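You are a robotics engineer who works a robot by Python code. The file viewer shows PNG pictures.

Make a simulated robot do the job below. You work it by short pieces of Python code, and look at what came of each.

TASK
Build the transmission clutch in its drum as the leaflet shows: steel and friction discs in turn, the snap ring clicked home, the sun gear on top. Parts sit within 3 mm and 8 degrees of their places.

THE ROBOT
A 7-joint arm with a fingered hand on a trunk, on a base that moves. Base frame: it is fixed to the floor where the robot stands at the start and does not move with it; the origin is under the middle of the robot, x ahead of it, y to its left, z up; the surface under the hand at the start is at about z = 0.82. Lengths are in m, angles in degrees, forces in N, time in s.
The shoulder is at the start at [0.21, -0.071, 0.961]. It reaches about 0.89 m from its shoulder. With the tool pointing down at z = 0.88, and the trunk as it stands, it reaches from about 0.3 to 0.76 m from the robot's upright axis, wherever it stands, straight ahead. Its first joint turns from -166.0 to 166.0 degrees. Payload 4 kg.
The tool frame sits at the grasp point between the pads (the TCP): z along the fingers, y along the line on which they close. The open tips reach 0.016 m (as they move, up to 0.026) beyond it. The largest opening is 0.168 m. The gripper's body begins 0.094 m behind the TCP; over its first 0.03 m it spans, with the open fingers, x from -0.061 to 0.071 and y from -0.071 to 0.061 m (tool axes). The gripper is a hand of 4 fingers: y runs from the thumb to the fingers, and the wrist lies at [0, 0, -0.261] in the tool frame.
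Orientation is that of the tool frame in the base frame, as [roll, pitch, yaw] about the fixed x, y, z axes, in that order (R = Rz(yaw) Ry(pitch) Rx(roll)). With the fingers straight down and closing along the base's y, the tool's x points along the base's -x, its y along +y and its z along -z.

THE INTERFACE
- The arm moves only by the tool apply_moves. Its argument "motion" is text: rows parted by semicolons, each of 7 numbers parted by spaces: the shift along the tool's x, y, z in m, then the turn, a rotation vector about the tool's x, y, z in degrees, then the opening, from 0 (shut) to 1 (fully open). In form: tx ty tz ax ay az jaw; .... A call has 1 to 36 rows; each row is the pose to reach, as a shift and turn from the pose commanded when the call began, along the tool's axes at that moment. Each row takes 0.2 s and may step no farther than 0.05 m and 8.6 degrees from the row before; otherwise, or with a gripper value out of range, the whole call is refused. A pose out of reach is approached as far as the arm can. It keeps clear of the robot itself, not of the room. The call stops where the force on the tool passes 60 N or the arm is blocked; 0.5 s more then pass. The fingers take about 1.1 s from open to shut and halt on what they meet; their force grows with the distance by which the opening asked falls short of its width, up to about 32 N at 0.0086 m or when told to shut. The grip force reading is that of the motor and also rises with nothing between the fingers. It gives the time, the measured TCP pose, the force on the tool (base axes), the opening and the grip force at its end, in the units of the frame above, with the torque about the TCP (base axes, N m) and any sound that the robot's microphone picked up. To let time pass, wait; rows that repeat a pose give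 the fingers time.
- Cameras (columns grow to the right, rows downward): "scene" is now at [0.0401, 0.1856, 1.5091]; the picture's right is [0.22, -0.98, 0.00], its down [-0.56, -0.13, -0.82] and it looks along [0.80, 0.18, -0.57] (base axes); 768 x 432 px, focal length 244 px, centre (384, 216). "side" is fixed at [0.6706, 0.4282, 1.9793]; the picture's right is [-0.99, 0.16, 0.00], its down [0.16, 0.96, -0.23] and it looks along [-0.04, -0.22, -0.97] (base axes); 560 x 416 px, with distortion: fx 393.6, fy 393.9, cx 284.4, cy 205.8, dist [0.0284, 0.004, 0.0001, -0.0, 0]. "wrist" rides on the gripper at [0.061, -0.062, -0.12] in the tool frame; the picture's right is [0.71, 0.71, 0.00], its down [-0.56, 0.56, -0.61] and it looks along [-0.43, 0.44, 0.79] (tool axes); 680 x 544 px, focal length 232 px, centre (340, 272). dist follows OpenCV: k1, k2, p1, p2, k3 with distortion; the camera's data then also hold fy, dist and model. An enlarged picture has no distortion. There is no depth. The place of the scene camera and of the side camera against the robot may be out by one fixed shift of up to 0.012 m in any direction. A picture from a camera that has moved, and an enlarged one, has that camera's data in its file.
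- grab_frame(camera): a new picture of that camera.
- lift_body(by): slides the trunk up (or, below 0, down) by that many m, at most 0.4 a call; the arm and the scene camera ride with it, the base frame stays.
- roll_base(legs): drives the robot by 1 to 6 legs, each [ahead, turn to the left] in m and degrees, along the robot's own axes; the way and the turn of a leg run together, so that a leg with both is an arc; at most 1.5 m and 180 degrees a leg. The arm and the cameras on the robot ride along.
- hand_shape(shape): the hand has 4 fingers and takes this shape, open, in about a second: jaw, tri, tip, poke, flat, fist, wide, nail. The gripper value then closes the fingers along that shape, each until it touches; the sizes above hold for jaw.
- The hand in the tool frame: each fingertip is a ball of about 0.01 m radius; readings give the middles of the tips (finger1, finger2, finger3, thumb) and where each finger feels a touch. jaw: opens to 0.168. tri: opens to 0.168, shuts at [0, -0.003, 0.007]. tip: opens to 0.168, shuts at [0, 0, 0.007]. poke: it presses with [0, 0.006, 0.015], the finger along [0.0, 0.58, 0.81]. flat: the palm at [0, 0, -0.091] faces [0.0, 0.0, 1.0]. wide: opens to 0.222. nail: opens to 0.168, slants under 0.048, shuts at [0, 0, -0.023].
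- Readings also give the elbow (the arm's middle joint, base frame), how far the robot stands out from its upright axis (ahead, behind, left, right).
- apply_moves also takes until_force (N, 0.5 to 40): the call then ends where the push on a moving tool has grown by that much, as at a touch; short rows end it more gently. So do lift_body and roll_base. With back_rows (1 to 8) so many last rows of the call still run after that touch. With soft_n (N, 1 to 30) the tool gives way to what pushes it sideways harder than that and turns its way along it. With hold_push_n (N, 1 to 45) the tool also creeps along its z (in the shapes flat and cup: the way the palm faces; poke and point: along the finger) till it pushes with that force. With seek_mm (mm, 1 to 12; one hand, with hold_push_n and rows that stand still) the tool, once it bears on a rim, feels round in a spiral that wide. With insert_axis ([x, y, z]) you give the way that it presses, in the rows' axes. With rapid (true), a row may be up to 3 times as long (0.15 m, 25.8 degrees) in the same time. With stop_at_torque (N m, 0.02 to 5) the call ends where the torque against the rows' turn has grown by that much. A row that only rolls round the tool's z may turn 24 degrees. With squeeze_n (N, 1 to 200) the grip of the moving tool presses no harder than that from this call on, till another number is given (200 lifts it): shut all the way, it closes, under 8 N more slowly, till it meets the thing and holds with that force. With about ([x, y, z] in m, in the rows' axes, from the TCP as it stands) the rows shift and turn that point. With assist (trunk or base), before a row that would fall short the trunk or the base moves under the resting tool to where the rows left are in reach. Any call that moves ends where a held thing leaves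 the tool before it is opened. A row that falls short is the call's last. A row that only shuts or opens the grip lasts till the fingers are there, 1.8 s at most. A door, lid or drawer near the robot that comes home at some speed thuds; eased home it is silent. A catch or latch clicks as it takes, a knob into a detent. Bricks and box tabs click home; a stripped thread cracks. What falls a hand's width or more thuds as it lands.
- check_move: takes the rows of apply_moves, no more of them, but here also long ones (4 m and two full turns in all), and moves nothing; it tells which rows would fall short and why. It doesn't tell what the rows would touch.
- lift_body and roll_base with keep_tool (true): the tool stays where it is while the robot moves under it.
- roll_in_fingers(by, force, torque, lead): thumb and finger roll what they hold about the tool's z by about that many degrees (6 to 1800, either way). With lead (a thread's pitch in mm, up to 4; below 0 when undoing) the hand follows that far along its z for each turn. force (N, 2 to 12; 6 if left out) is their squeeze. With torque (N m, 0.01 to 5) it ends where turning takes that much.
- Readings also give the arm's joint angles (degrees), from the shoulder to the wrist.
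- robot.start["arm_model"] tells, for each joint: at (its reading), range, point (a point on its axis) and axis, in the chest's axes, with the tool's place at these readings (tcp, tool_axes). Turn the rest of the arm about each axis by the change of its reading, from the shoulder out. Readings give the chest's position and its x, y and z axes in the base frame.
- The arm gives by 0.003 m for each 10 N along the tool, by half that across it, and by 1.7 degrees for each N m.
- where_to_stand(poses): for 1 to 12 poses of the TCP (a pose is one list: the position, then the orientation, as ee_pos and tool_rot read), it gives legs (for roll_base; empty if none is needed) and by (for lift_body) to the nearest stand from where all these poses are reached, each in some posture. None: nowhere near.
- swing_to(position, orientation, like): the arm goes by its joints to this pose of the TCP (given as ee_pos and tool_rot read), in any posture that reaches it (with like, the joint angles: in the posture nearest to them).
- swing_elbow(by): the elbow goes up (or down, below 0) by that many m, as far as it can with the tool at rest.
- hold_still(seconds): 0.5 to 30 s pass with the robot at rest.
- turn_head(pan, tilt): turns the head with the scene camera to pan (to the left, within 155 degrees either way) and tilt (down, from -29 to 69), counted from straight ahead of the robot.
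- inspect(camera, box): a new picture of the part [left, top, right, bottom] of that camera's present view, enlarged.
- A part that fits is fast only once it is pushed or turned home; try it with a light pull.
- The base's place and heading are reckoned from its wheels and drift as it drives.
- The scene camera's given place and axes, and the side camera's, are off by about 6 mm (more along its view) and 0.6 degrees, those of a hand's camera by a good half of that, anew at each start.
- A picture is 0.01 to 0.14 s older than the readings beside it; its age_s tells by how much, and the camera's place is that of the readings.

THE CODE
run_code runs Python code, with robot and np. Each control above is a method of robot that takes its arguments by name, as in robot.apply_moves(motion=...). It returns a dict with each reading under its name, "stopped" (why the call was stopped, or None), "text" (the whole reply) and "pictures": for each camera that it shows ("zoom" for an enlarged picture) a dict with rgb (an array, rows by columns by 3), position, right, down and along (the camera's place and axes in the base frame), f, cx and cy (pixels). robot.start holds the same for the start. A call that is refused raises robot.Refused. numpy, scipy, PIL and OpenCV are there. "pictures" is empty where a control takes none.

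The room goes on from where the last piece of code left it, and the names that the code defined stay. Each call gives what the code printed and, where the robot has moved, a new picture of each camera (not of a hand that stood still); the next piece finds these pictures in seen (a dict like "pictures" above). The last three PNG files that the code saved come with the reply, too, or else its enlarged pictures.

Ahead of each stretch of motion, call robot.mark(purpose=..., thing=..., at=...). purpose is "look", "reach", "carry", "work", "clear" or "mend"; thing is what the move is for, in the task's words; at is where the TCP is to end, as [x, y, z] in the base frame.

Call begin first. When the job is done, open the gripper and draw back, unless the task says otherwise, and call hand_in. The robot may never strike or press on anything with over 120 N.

Request:
begin()

```text
The code runs in /workdir/runs/start0.
clock: 0.0
ee_pos: [0.4099, 0.0975, 1.1475]
tool_rot: [-180.0, 0.2, 180.0]
wrist_force: [0.0, 0.5, 0.4]
ft_torque: [0.02, -0.01, 0.02]
gripper_width: 0.1678
grip_force: 0.1
shape: jaw
fingertips: [[0.0929, 0.0, 0.0063], [-0.0001, 0.093, 0.0075], [-0.0935, 0.0001, 0.0075], [0.0005, -0.0927, 0.0058]]
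joint angles: [25.3, -65.3, -9.8, 86.0, -0.3, 103.8, -49.7]
elbow: [0.2025, -0.0765, 1.3075]
trunk travel left (down, up): [-0.525, 0.065]
robot x, y, heading: [-0.0038, -0.0011, 0.2]
stands out: [0.515, 0.255, 0.267, 0.267]
chest position: [0.0007, -0.0008, 1.0412]
chest axes: [[1.0, 0.0, 0.0], [0.0, 1.0, 0.0], [0.0, 0.0, 1.0]]
head pan, tilt: [12.7, 35.1]
at 0 s; pictures: scene, wrist, side
```

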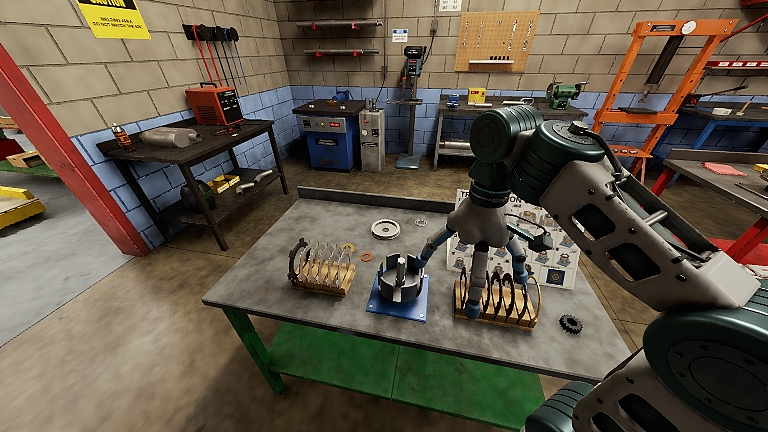

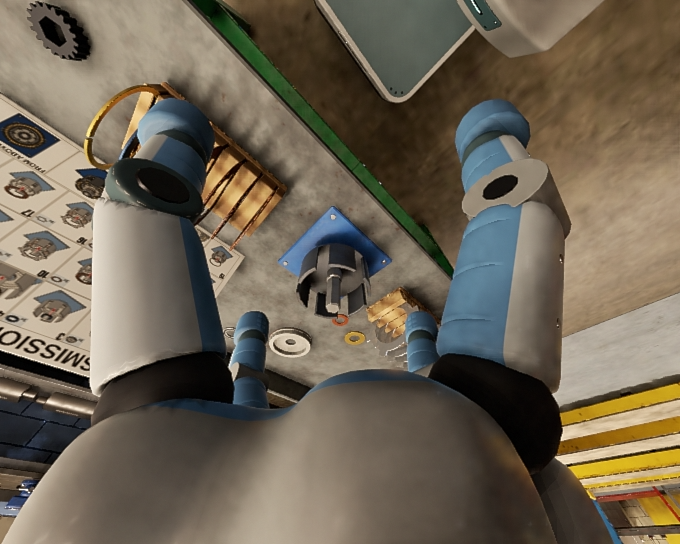

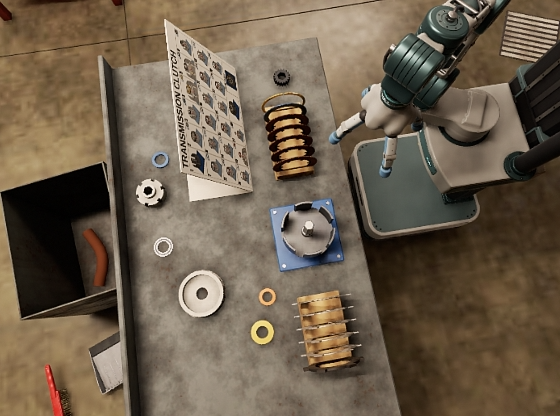

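```python
from PIL import Image
import json
print(robot.start.keys())
print(robot.start['text'])
print(robot.start['arm_model'])
def sv(p,name):
    Image.fromarray(np.asarray(p['rgb']).astype(np.uint8)).save(name)
def zoom(cam,box,name=None):
    r=robot.inspect(camera=cam,box=box)
    p=r['pictures']['zoom']
    if name: sv(p,name)
    return p
z1=zoom('side',[150,10,270,210],'a.png')
z2=zoom('scene',[435,180,595,300],'b.png')
z3=zoom('wrist',[0,80,260,400],'c.png')
for k,v in z1.items():
    print(k, v if k!='rgb' else v.shape)
```

```text
dict_keys(['stopped', 'text', 'clock', 'ee_pos', 'tool_rot', 'wrist_force', 'ft_torque', 'gripper_width', 'grip_force', 'shape', 'fingertips', 'joint angles', 'elbow', 'trunk travel left (down, up)', 'robot x, y, heading', 'stands out', 'chest position', 'chest axes', 'head pan, tilt', 'pictures', 'arm_model'])
clock: 0.0
ee_pos: [0.4099, 0.0975, 1.1475]
tool_rot: [-180.0, 0.2, 180.0]
wrist_force: [0.0, 0.5, 0.4]
ft_torque: [0.02, -0.01, 0.02]
gripper_width: 0.1678
grip_force: 0.1
shape: jaw
fingertips: [[0.0929, 0.0, 0.0063], [-0.0001, 0.093, 0.0075], [-0.0935, 0.0001, 0.0075], [0.0005, -0.0927, 0.0058]]
joint angles: [25.3, -65.3, -9.8, 86.0, -0.3, 103.8, -49.7]
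elbow: [0.2025, -0.0765, 1.3075]
trunk travel left (down, up): [-0.525, 0.065]
robot x, y, heading: [-0.0038, -0.0011, 0.2]
stands out: [0.515, 0.255, 0.267, 0.267]
chest position: [0.0007, -0.0008, 1.0412]
chest axes: [[1.0, 0.0, 0.0], [0.0, 1.0, 0.0], [0.0, 0.0, 1.0]]
head pan, tilt: [12.7, 35.1]
{'at': [25.34, -65.31, -9.77, 85.97, -0.32, 103.79, -49.72], 'range': [[-164.0, 164.0], [-135.0, 135.0], [-84.0, 118.0], [2.0, 147.0], [-84.0, 84.0], [-115.0, 115.0], [-172.0, 172.0]], 'point': [[0.06, 0.0, -0.1597], [0.21, -0.0711, -0.0797], [0.21, -0.0711, 0.0001], [0.2031, -0.0769, 0.2646], [0.3539, 0.0495, 0.35], [0.4094, 0.0966, 0.3679], [0.4095, 0.0965, 0.2979]], 'axis': [[0.0, 0.0, -1.0], [0.0, 0.0, -1.0], [-0.6424, 0.7664, 0.0], [-0.6424, 0.7664, 0.0], [0.1828, 0.1533, -0.9711], [-0.6465, 0.7629, -0.0013], [0.001, -0.0008, -1.0]], 'slides': [False, False, False, False, False, False, False], 'tcp': [0.4097, 0.0963, 0.1071], 'tool_axes': [[-1.0, 0.0001, -0.001], [0.0001, 1.0, -0.0008], [0.001, -0.0008, -1.0]]}
position [0.6706 0.4282 1.9793]
right [-0.9871  0.1602  0.    ]
down [ 0.156   0.9611 -0.2277]
along [-0.0365 -0.2248 -0.9737]
f 820.2
cx 434.4
cy 404.8
age_s 0.052
rgb (414, 560, 3)
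at 0 s; pictures: a.png, b.png, c.png
```

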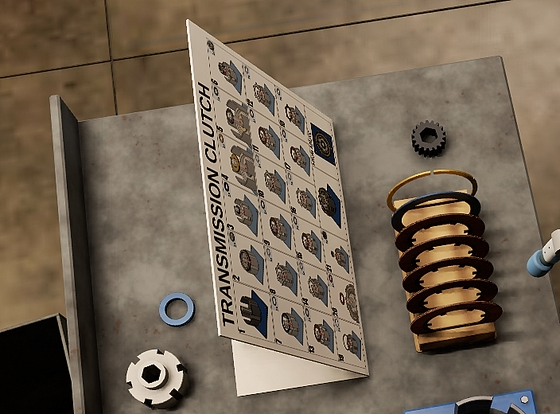

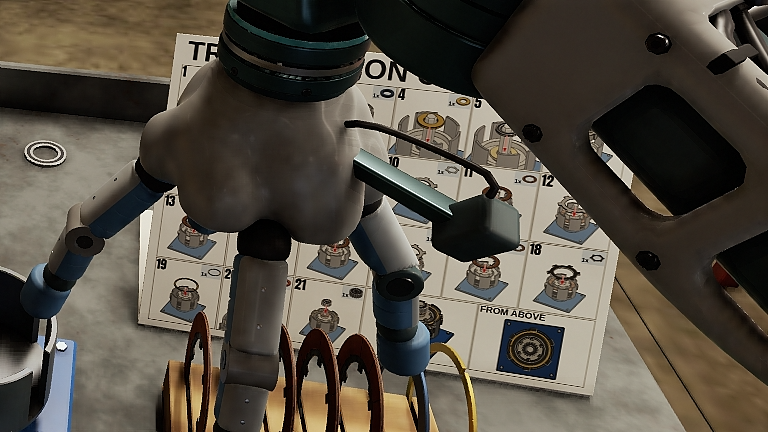

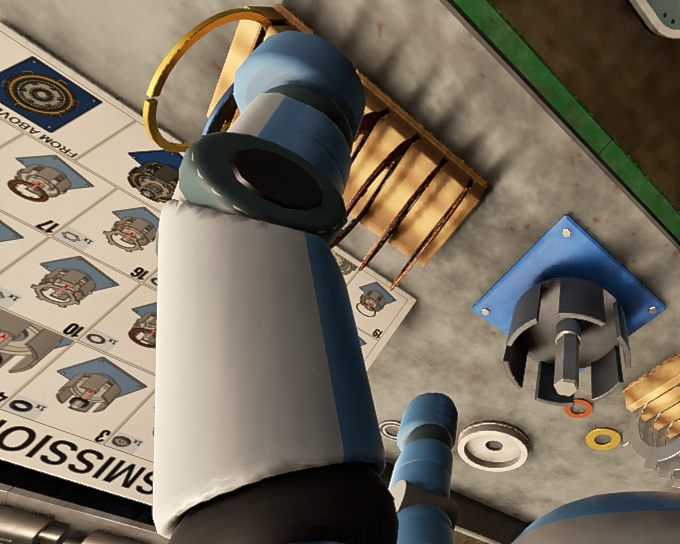

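```python
import cv2
def ray(p,u,v):
    d=np.array(p['along'])+np.array(p['right'])*(u-p['cx'])/p['f']+np.array(p['down'])*(v-p['cy'])/p.get('fy',p['f'])
    return np.array(p['position']),d/np.linalg.norm(d)
def onz(p,u,v,z):
    o,d=ray(p,u,v); return o+d*(z-o[2])/d[2]
def proj(p,X):
    X=np.asarray(X,float)-np.array(p['position'])
    z=X@np.array(p['along'])
    return np.stack([p['cx']+p['f']*(X@np.array(p['right']))/z, p['cy']+p.get('fy',p['f'])*(X@np.array(p['down']))/z],-1)
def tri(obs):
    A=np.zeros((3,3));b=np.zeros(3)
    for p,u,v in obs:
        o,d=ray(p,u,v);M=np.eye(3)-np.outer(d,d);A+=M;b+=M@o
    X=np.linalg.solve(A,b)
    return X,[np.round(proj(p,X)-[u,v],1) for p,u,v in obs]
print(tri([(z1,369,376),(z2,138,325)]))
print(tri([(z1,218,335),(z2,176,33)]))
print(onz(z1,335,122,0.82),onz(z2,589,397,0.82))
print(tri([(z1,335,122),(z2,589,397)]))
for k,v in robot.start['pictures']['side'].items():
    print(k, v if k!='rgb' else v.shape)
```

```text
(array([0.71557102, 0.09648221, 0.80786815]), [array([-0.5, -1.7]), array([-2.4,  0.4])])
(array([0.87053738, 0.09687961, 1.07375938]), [array([-0.1, -0.3]), array([-0.2,  0.1])])
[ 0.70859461 -0.31721521  0.82      ] [ 0.70648081 -0.3241918   0.82      ]
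(array([ 0.70849773, -0.32299991,  0.81656511]), [array([-0.2, -2. ]), array([-3.7,  0.4])])
position [0.6706 0.4282 1.9793]
right [-0.9871  0.1602  0.    ]
down [ 0.156   0.9611 -0.2277]
along [-0.0365 -0.2248 -0.9737]
f 393.6
cx 284.4
cy 205.8
fy 393.9
dist [ 0.0284  0.004   0.0001 -0.      0.    ]
model radial
age_s 0.052
rgb (416, 560, 3)
at 0 s; pictures: none, as the robot has not moved
```

```python
BL=np.array([0.7156,0.0965,0.815]);TL=np.array([0.8705,0.0969,1.0738]);BR=np.array([0.7085,-0.322,0.815])
def warp(p,O,U,V,W,H):
    uu,vv=np.meshgrid((np.arange(W)+.5)/W,(np.arange(H)+.5)/H)
    X=O+uu[...,None]*U+vv[...,None]*V
    q=proj(p,X).astype(np.float32)
    im=cv2.remap(np.asarray(p['rgb']).astype(np.uint8),q[...,0]-0.5,q[...,1]-0.5,cv2.INTER_CUBIC)
    h,w=p['rgb'].shape[:2]
    m=(q[...,0]>2)&(q[...,0]<w-2)&(q[...,1]>2)&(q[...,1]<h-2)
    return im,m
def mosaic(ps,O,U,V,W,H):
    out=np.zeros((H,W,3),np.uint8)
    for p in ps:
        im,m=warp(p,O,U,V,W,H); out[m]=im[m]
    return out
ps=[zoom('side',[165,y,258,y+69]) for y in (15,60,100,135)]
print([p['f'] for p in ps])
out=mosaic(ps,TL,BR-BL,BL-TL,1680,1200)
Image.fromarray(out).save('a.png')
ps2=[zoom('scene',[x,y,x+128,y+72]) for x in (440,470) for y in (185,225)]
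out=mosaic(ps2,TL,BR-BL,BL-TL,1680,1200)
Image.fromarray(out).save('b.png')
ps3=[zoom('wrist',[x,y,x+113,y+90]) for x in (0,150) for y in (90,170,250)]
out=mosaic(ps3,TL,BR-BL,BL-TL,1680,1200)
Image.fromarray(out).save('c.png')
```

```text
[2382.0, 2369.3, 2366.5, 2363.8]
at 0 s; pictures: a.png, b.png, c.png
```

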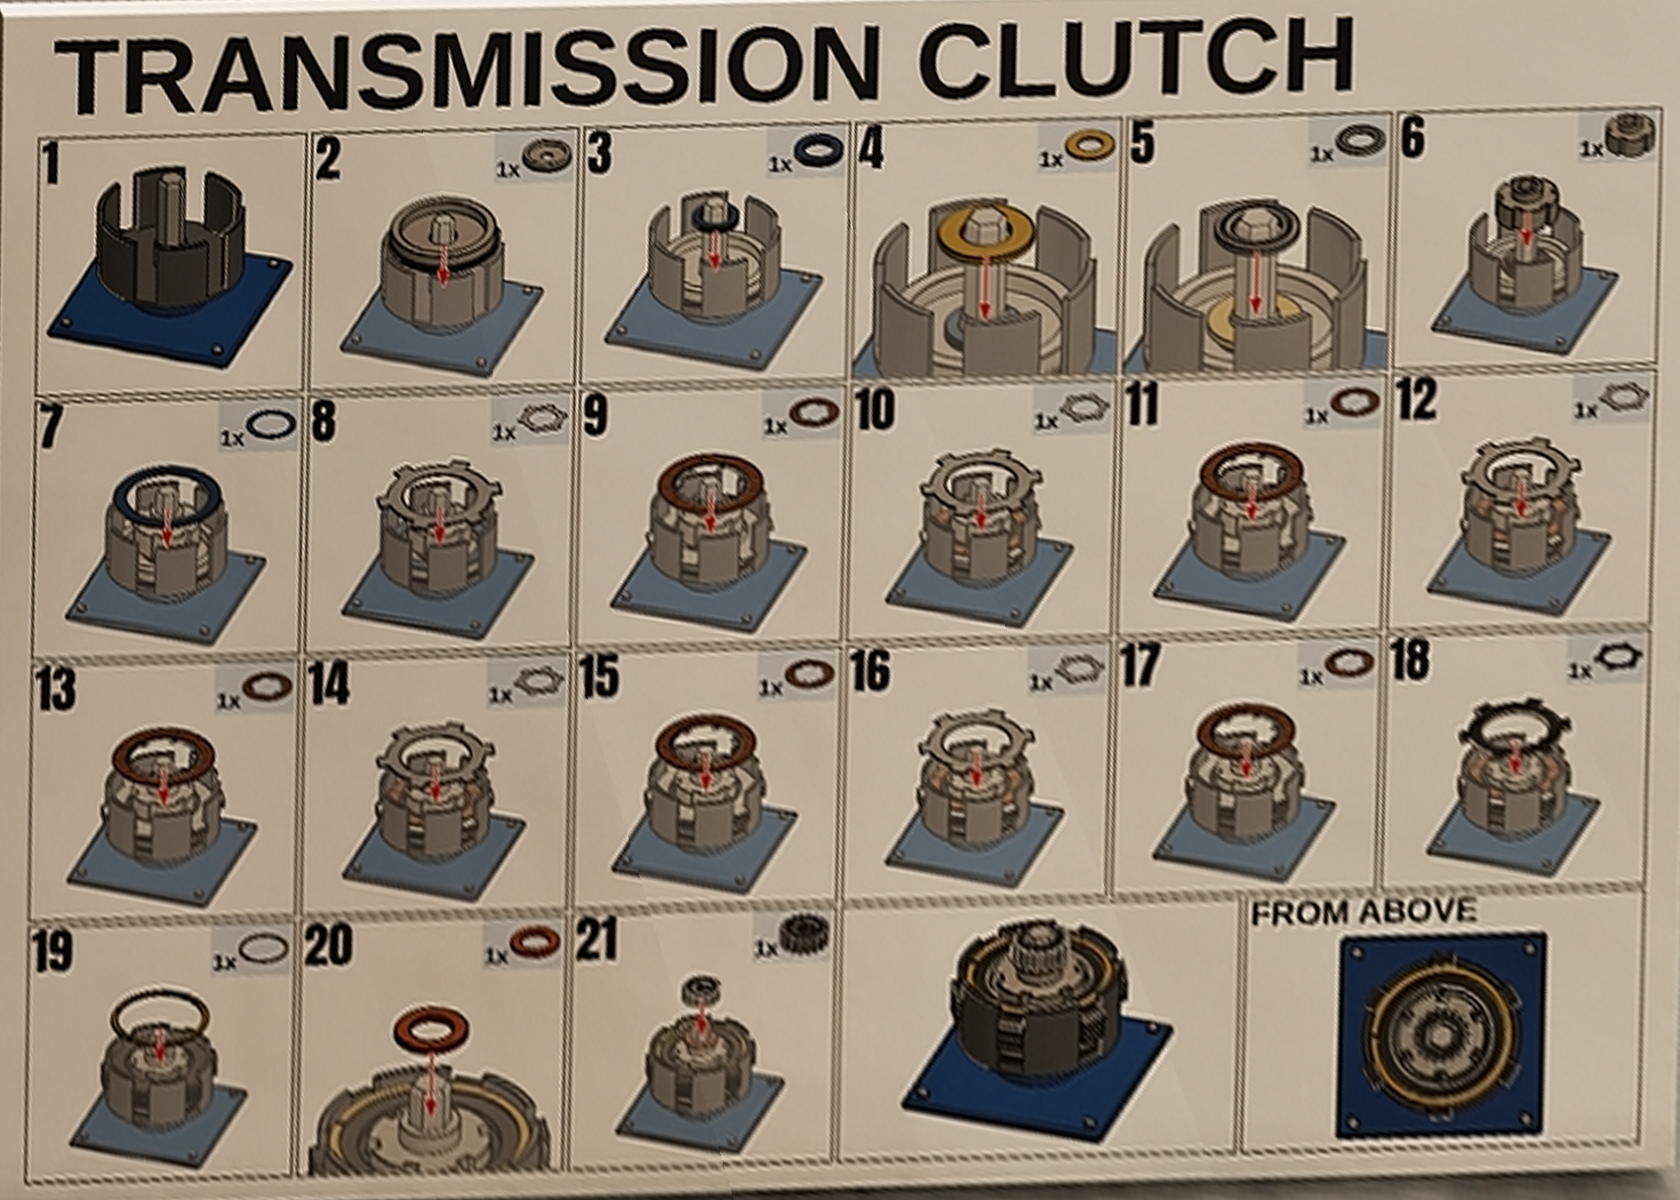

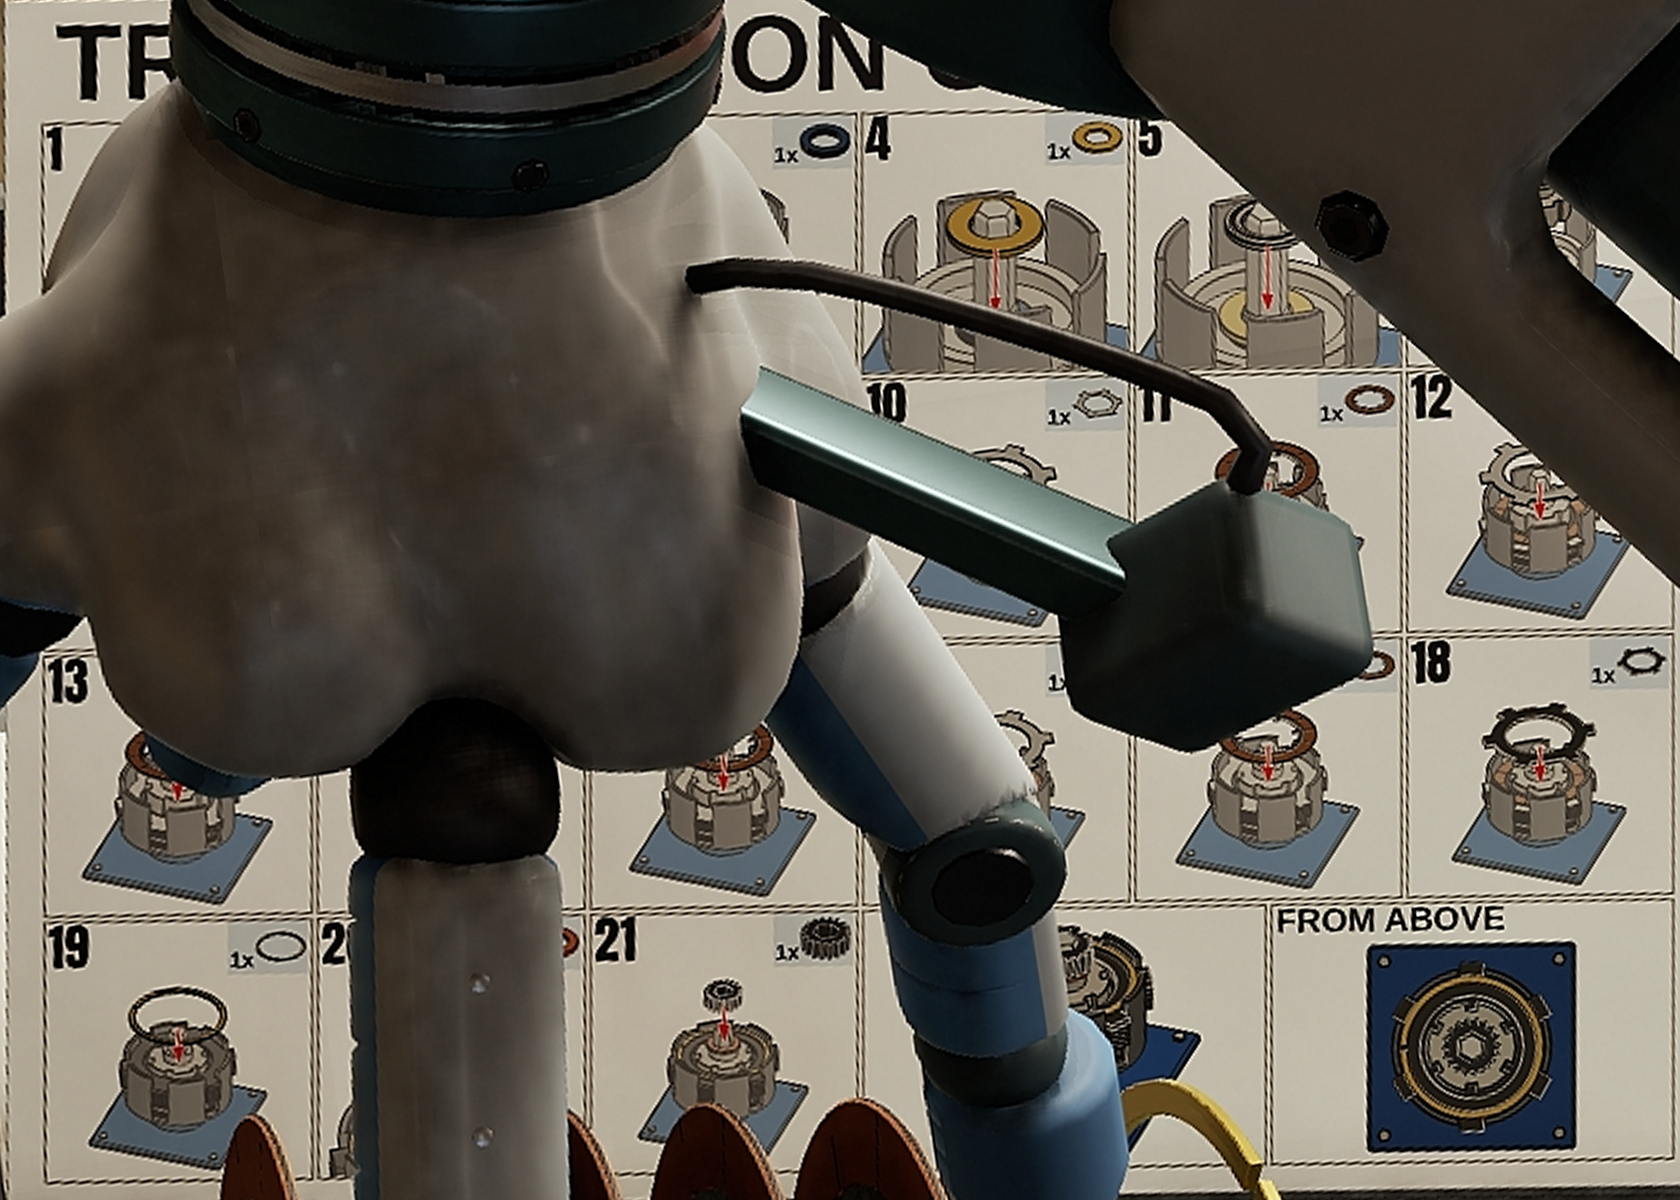

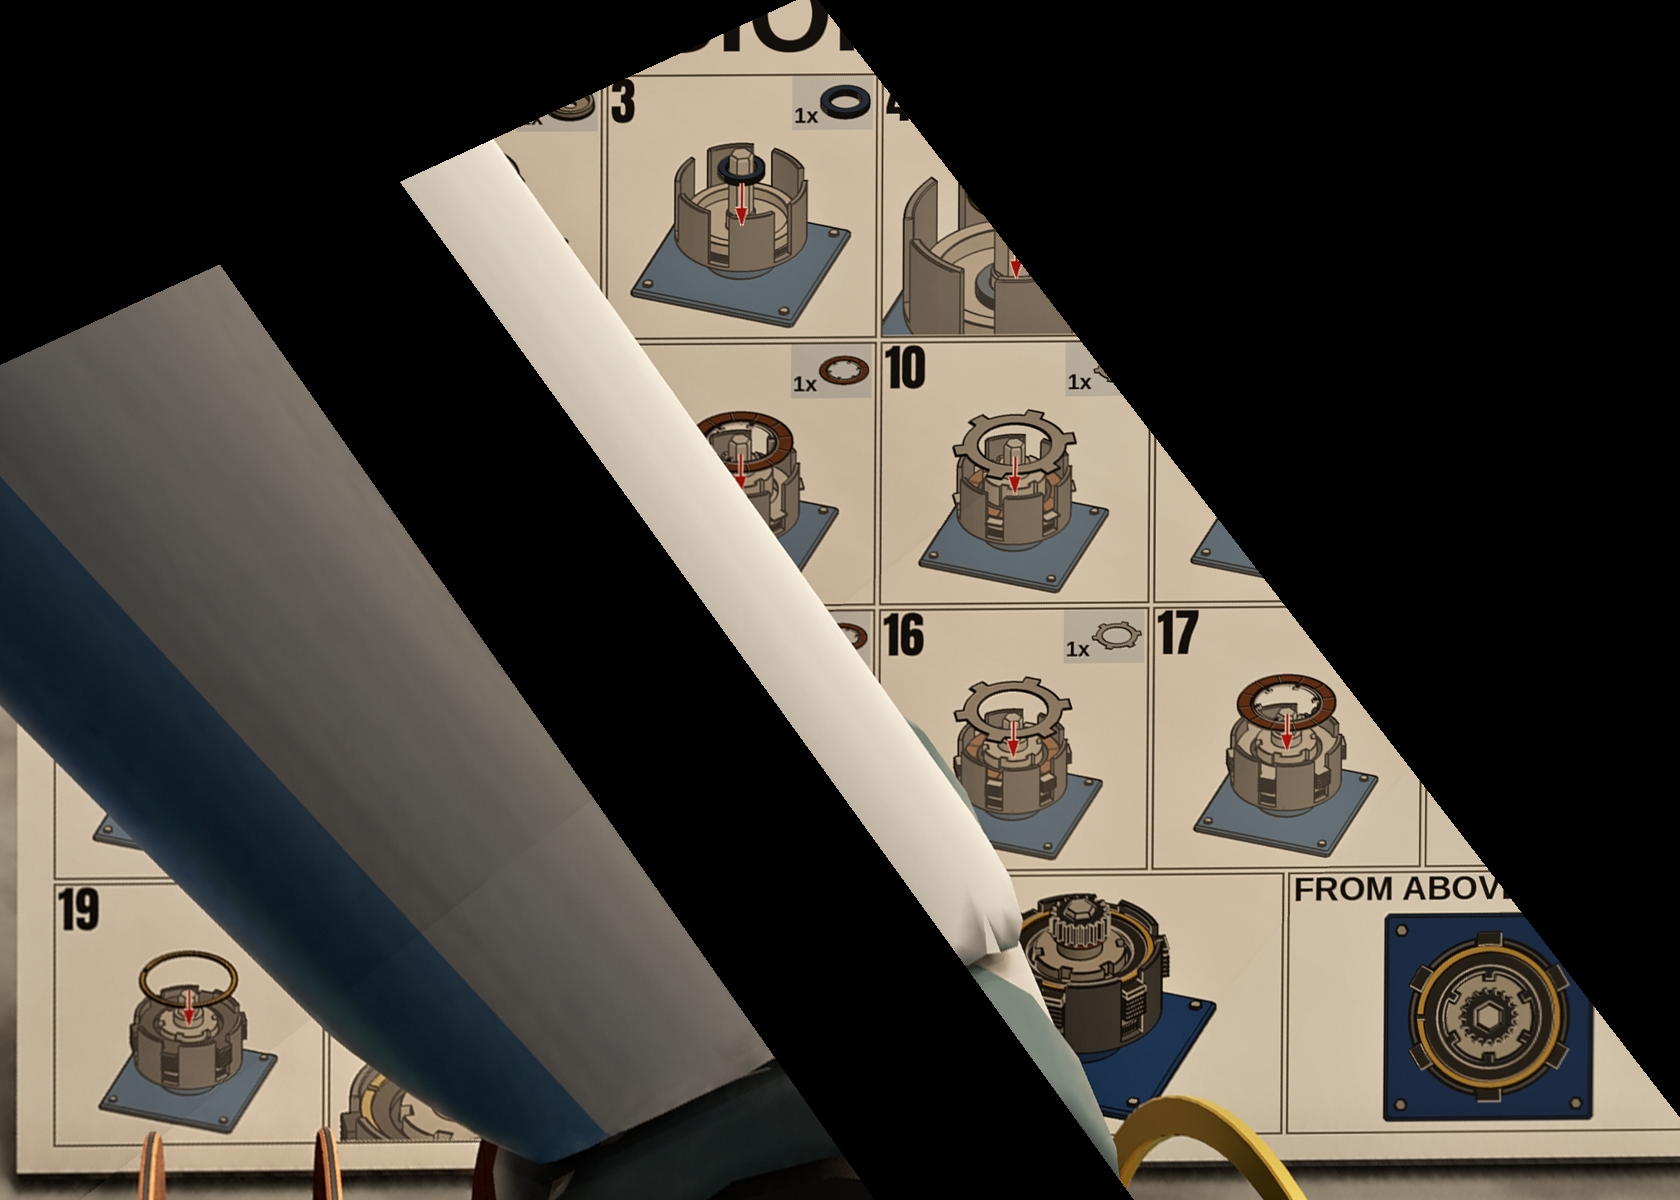

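```python
sd=zoom('side',[262,197,355,266],'a.png')
cd=zoom('scene',[340,250,468,322],'b.png')
wd=zoom('wrist',[270,200,400,320],'c.png')
```

```text
at 0 s; pictures: a.png, b.png, c.png
```

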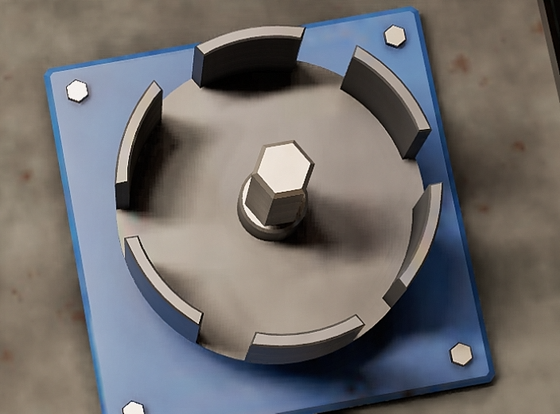

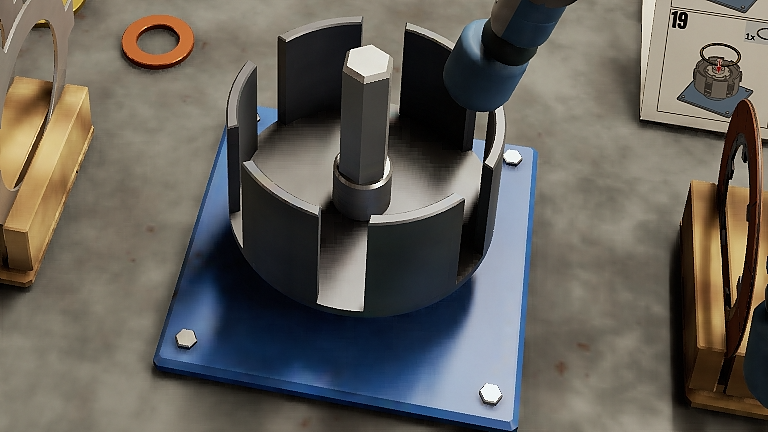

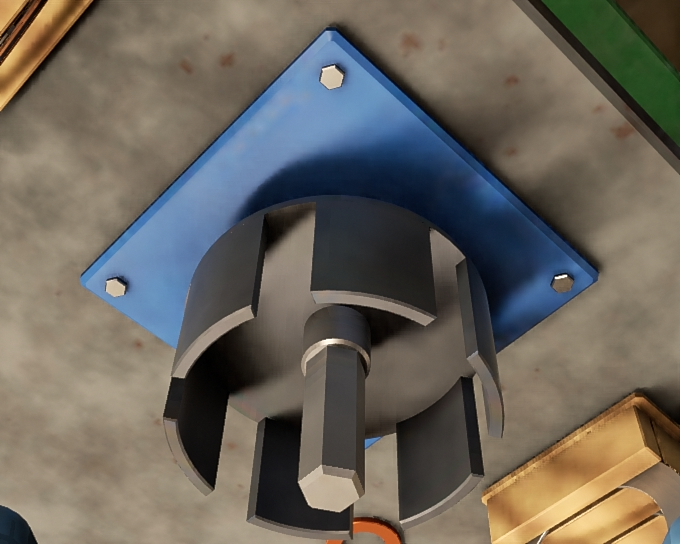

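```python
ss=zoom('side',[270,285,390,378],'a.png')
cs=zoom('scene',[265,230,393,302],'b.png')
ws=zoom('wrist',[325,280,438,370],'c.png')
```

```text
at 0 s; pictures: a.png, b.png, c.png
```

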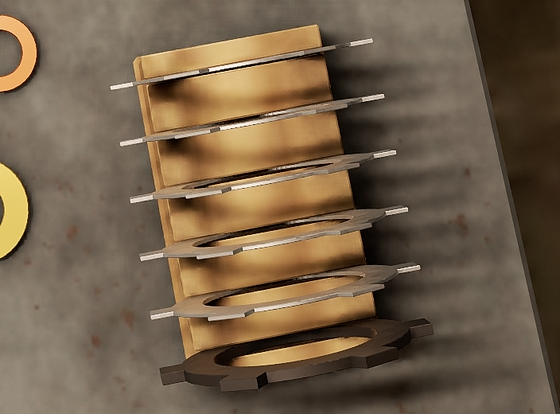

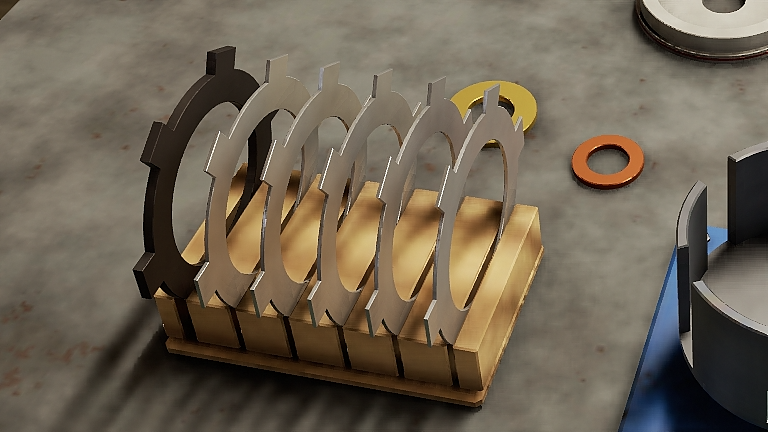

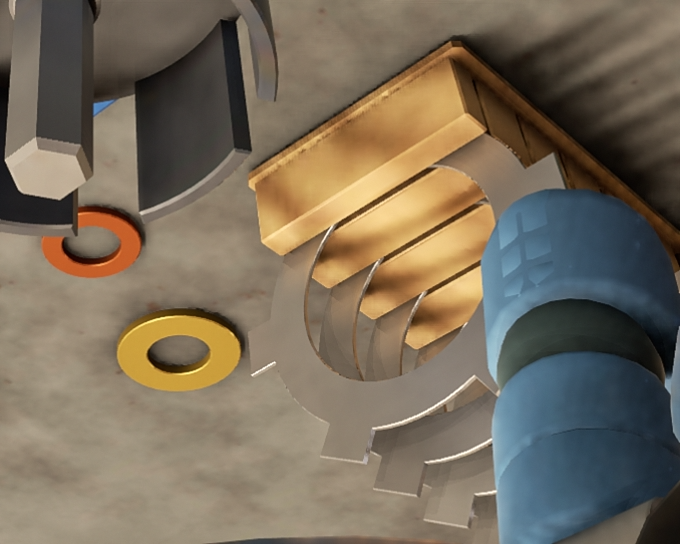

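```python
sf=zoom('side',[225,85,350,185],'a.png')
cf=zoom('scene',[445,262,590,342],'b.png')
sh=zoom('side',[110,143,203,212],'c.png')
```

```text
at 0 s; pictures: a.png, b.png, c.png
```

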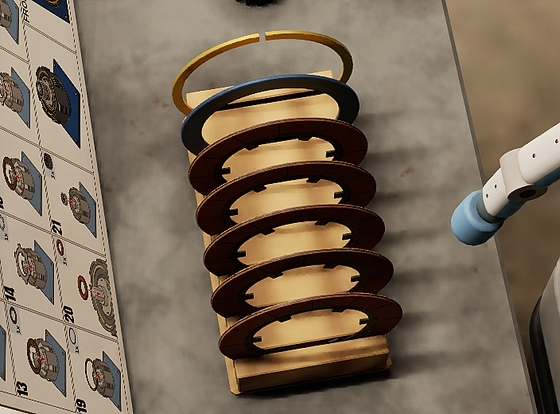

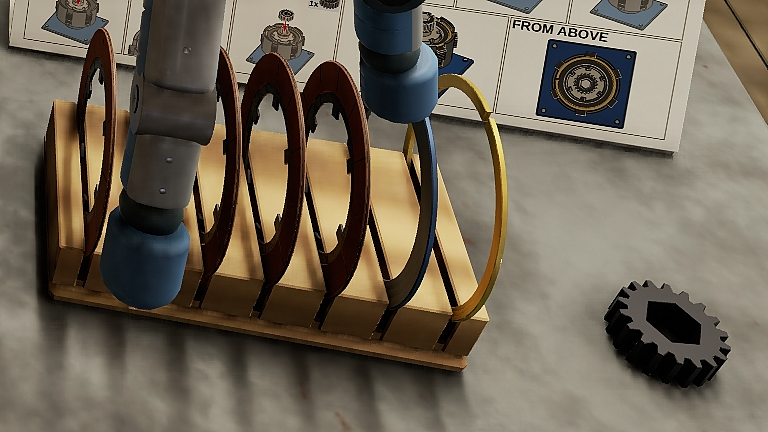

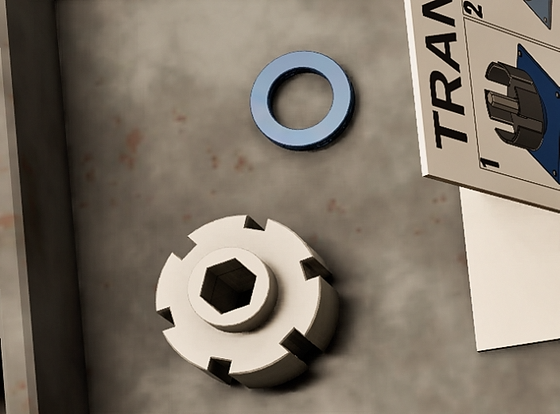

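```python
sp=zoom('side',[135,232,255,322],'a.png')
cp=zoom('scene',[325,200,453,272],'b.png')
sw=zoom('side',[220,280,313,349],'c.png')
```

```text
at 0 s; pictures: a.png, b.png, c.png
```

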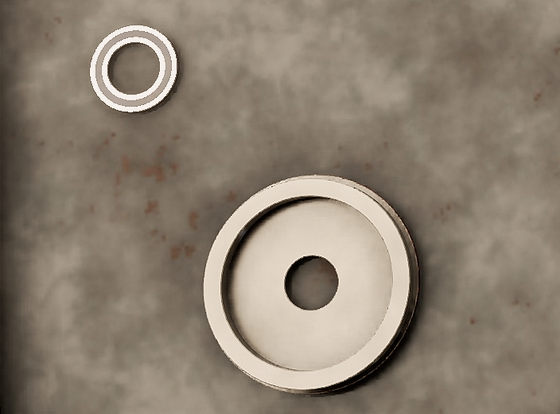

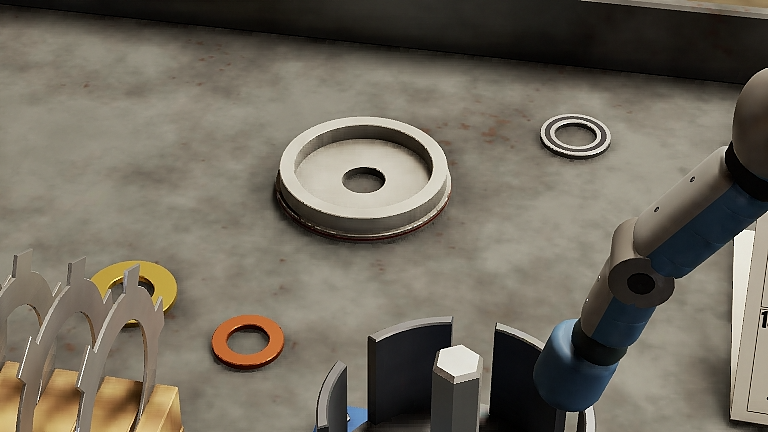

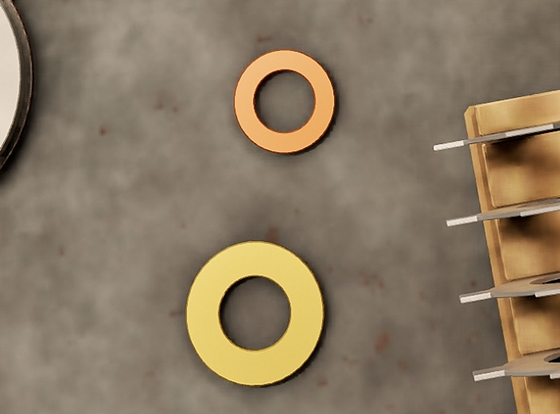

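```python
import time
np.set_printoptions(precision=4,suppress=True,linewidth=160)
def big(p,name,s=2,box=None,marks=None):
    im=np.asarray(p['rgb']).astype(np.uint8)
    x0,y0=0,0
    if box: x0,y0,x1,y1=box; im=im[y0:y1,x0:x1]
    im=cv2.resize(im,None,fx=s,fy=s,interpolation=cv2.INTER_CUBIC)
    if marks is not None:
        for m in marks:
            for q in np.atleast_2d(m):
                cv2.circle(im,(int(round((q[0]-x0)*s-.5)),int(round((q[1]-y0)*s-.5))),1,(0,255,0),-1)
    Image.fromarray(im).save(name)
F={'bNR':[(sd,395,35),(cd,490,393),(wd,332,76.5)],
'bFR':[(sd,77,90),(cd,512,157),(wd,115,287)],
'bNL':[(sd,461,354),(cd,186,339),(wd,562,284)],
'hex':[(sd,285,166),(cd,368,61),(wd,330,491)],
'or':[(sw,284,101),(cd,158,39),(ws,91,243)],
'ye':[(sw,255,313),(cp,133,288),(ws,179,352)],
'pis':[(sp,306,284),(cp,364,167)],
'brg':[(sp,133,68),(cp,575,134)]}
for k,v in F.items():
    print(k,tri(v)); 
    if len(v)==3: print('   ',tri(v[:2])[0],tri(v[1:])[0],tri([v[0],v[2]])[0])
big(sd,'a.png',3);big(cd,'b.png',3,[140,0,560,432]);big(wd,'c.png',2)
```

```text
bNR (array([0.499 , 0.1701, 0.8212]), [array([-5.8, -4.5]), array([-2.4, -3. ]), array([ 7.5, -4.1])])
    [0.4969 0.1707 0.8211] [0.5037 0.1697 0.8145] [0.4994 0.1708 0.8234]
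bFR (array([0.6616, 0.1718, 0.8216]), [array([-6., -6.]), array([-0.9, -5.1]), array([10. , -5.5])])
    [0.6595 0.1726 0.8187] [0.6728 0.1719 0.8095] [0.6618 0.1723 0.826 ]
bNL (array([0.4967, 0.3332, 0.8214]), [array([-5.6, -4.2]), array([-4. , -5.9]), array([ 5.5, -6.7])])
    [0.4947 0.3331 0.8185] [0.4988 0.3328 0.8195] [0.4976 0.3342 0.825 ]
hex (array([0.579 , 0.2523, 0.9669]), [array([-6.7, -5.1]), array([-0.8, -6.3]), array([11. , -7.8])])
    [0.5766 0.2529 0.9643] [0.5845 0.2529 0.9622] [0.5797 0.2526 0.9704]
or (array([0.7215, 0.4132, 0.8121]), [array([-6.3, -6.2]), array([-2.2, -5.8]), array([ 8.5, -8. ])])
    [0.72   0.4141 0.8075] [0.7247 0.4127 0.81  ] [0.7219 0.4137 0.8164]
ye (array([0.7496, 0.506 , 0.8139]), [array([-7. , -8.3]), array([-4.1, -5. ]), array([ 6.6, -7. ])])
    [0.7486 0.507  0.8094] [0.7492 0.5025 0.8157] [0.7499 0.5072 0.8173]
pis (array([0.9062, 0.3751, 0.8194]), [array([-1.8, -4.1]), array([-3.5,  0.5])])
brg (array([1.0041, 0.2214, 0.805 ]), [array([-0.9, -2.4]), array([-1.9,  0.4])])
at 0 s; pictures: a.png, b.png, c.png
```

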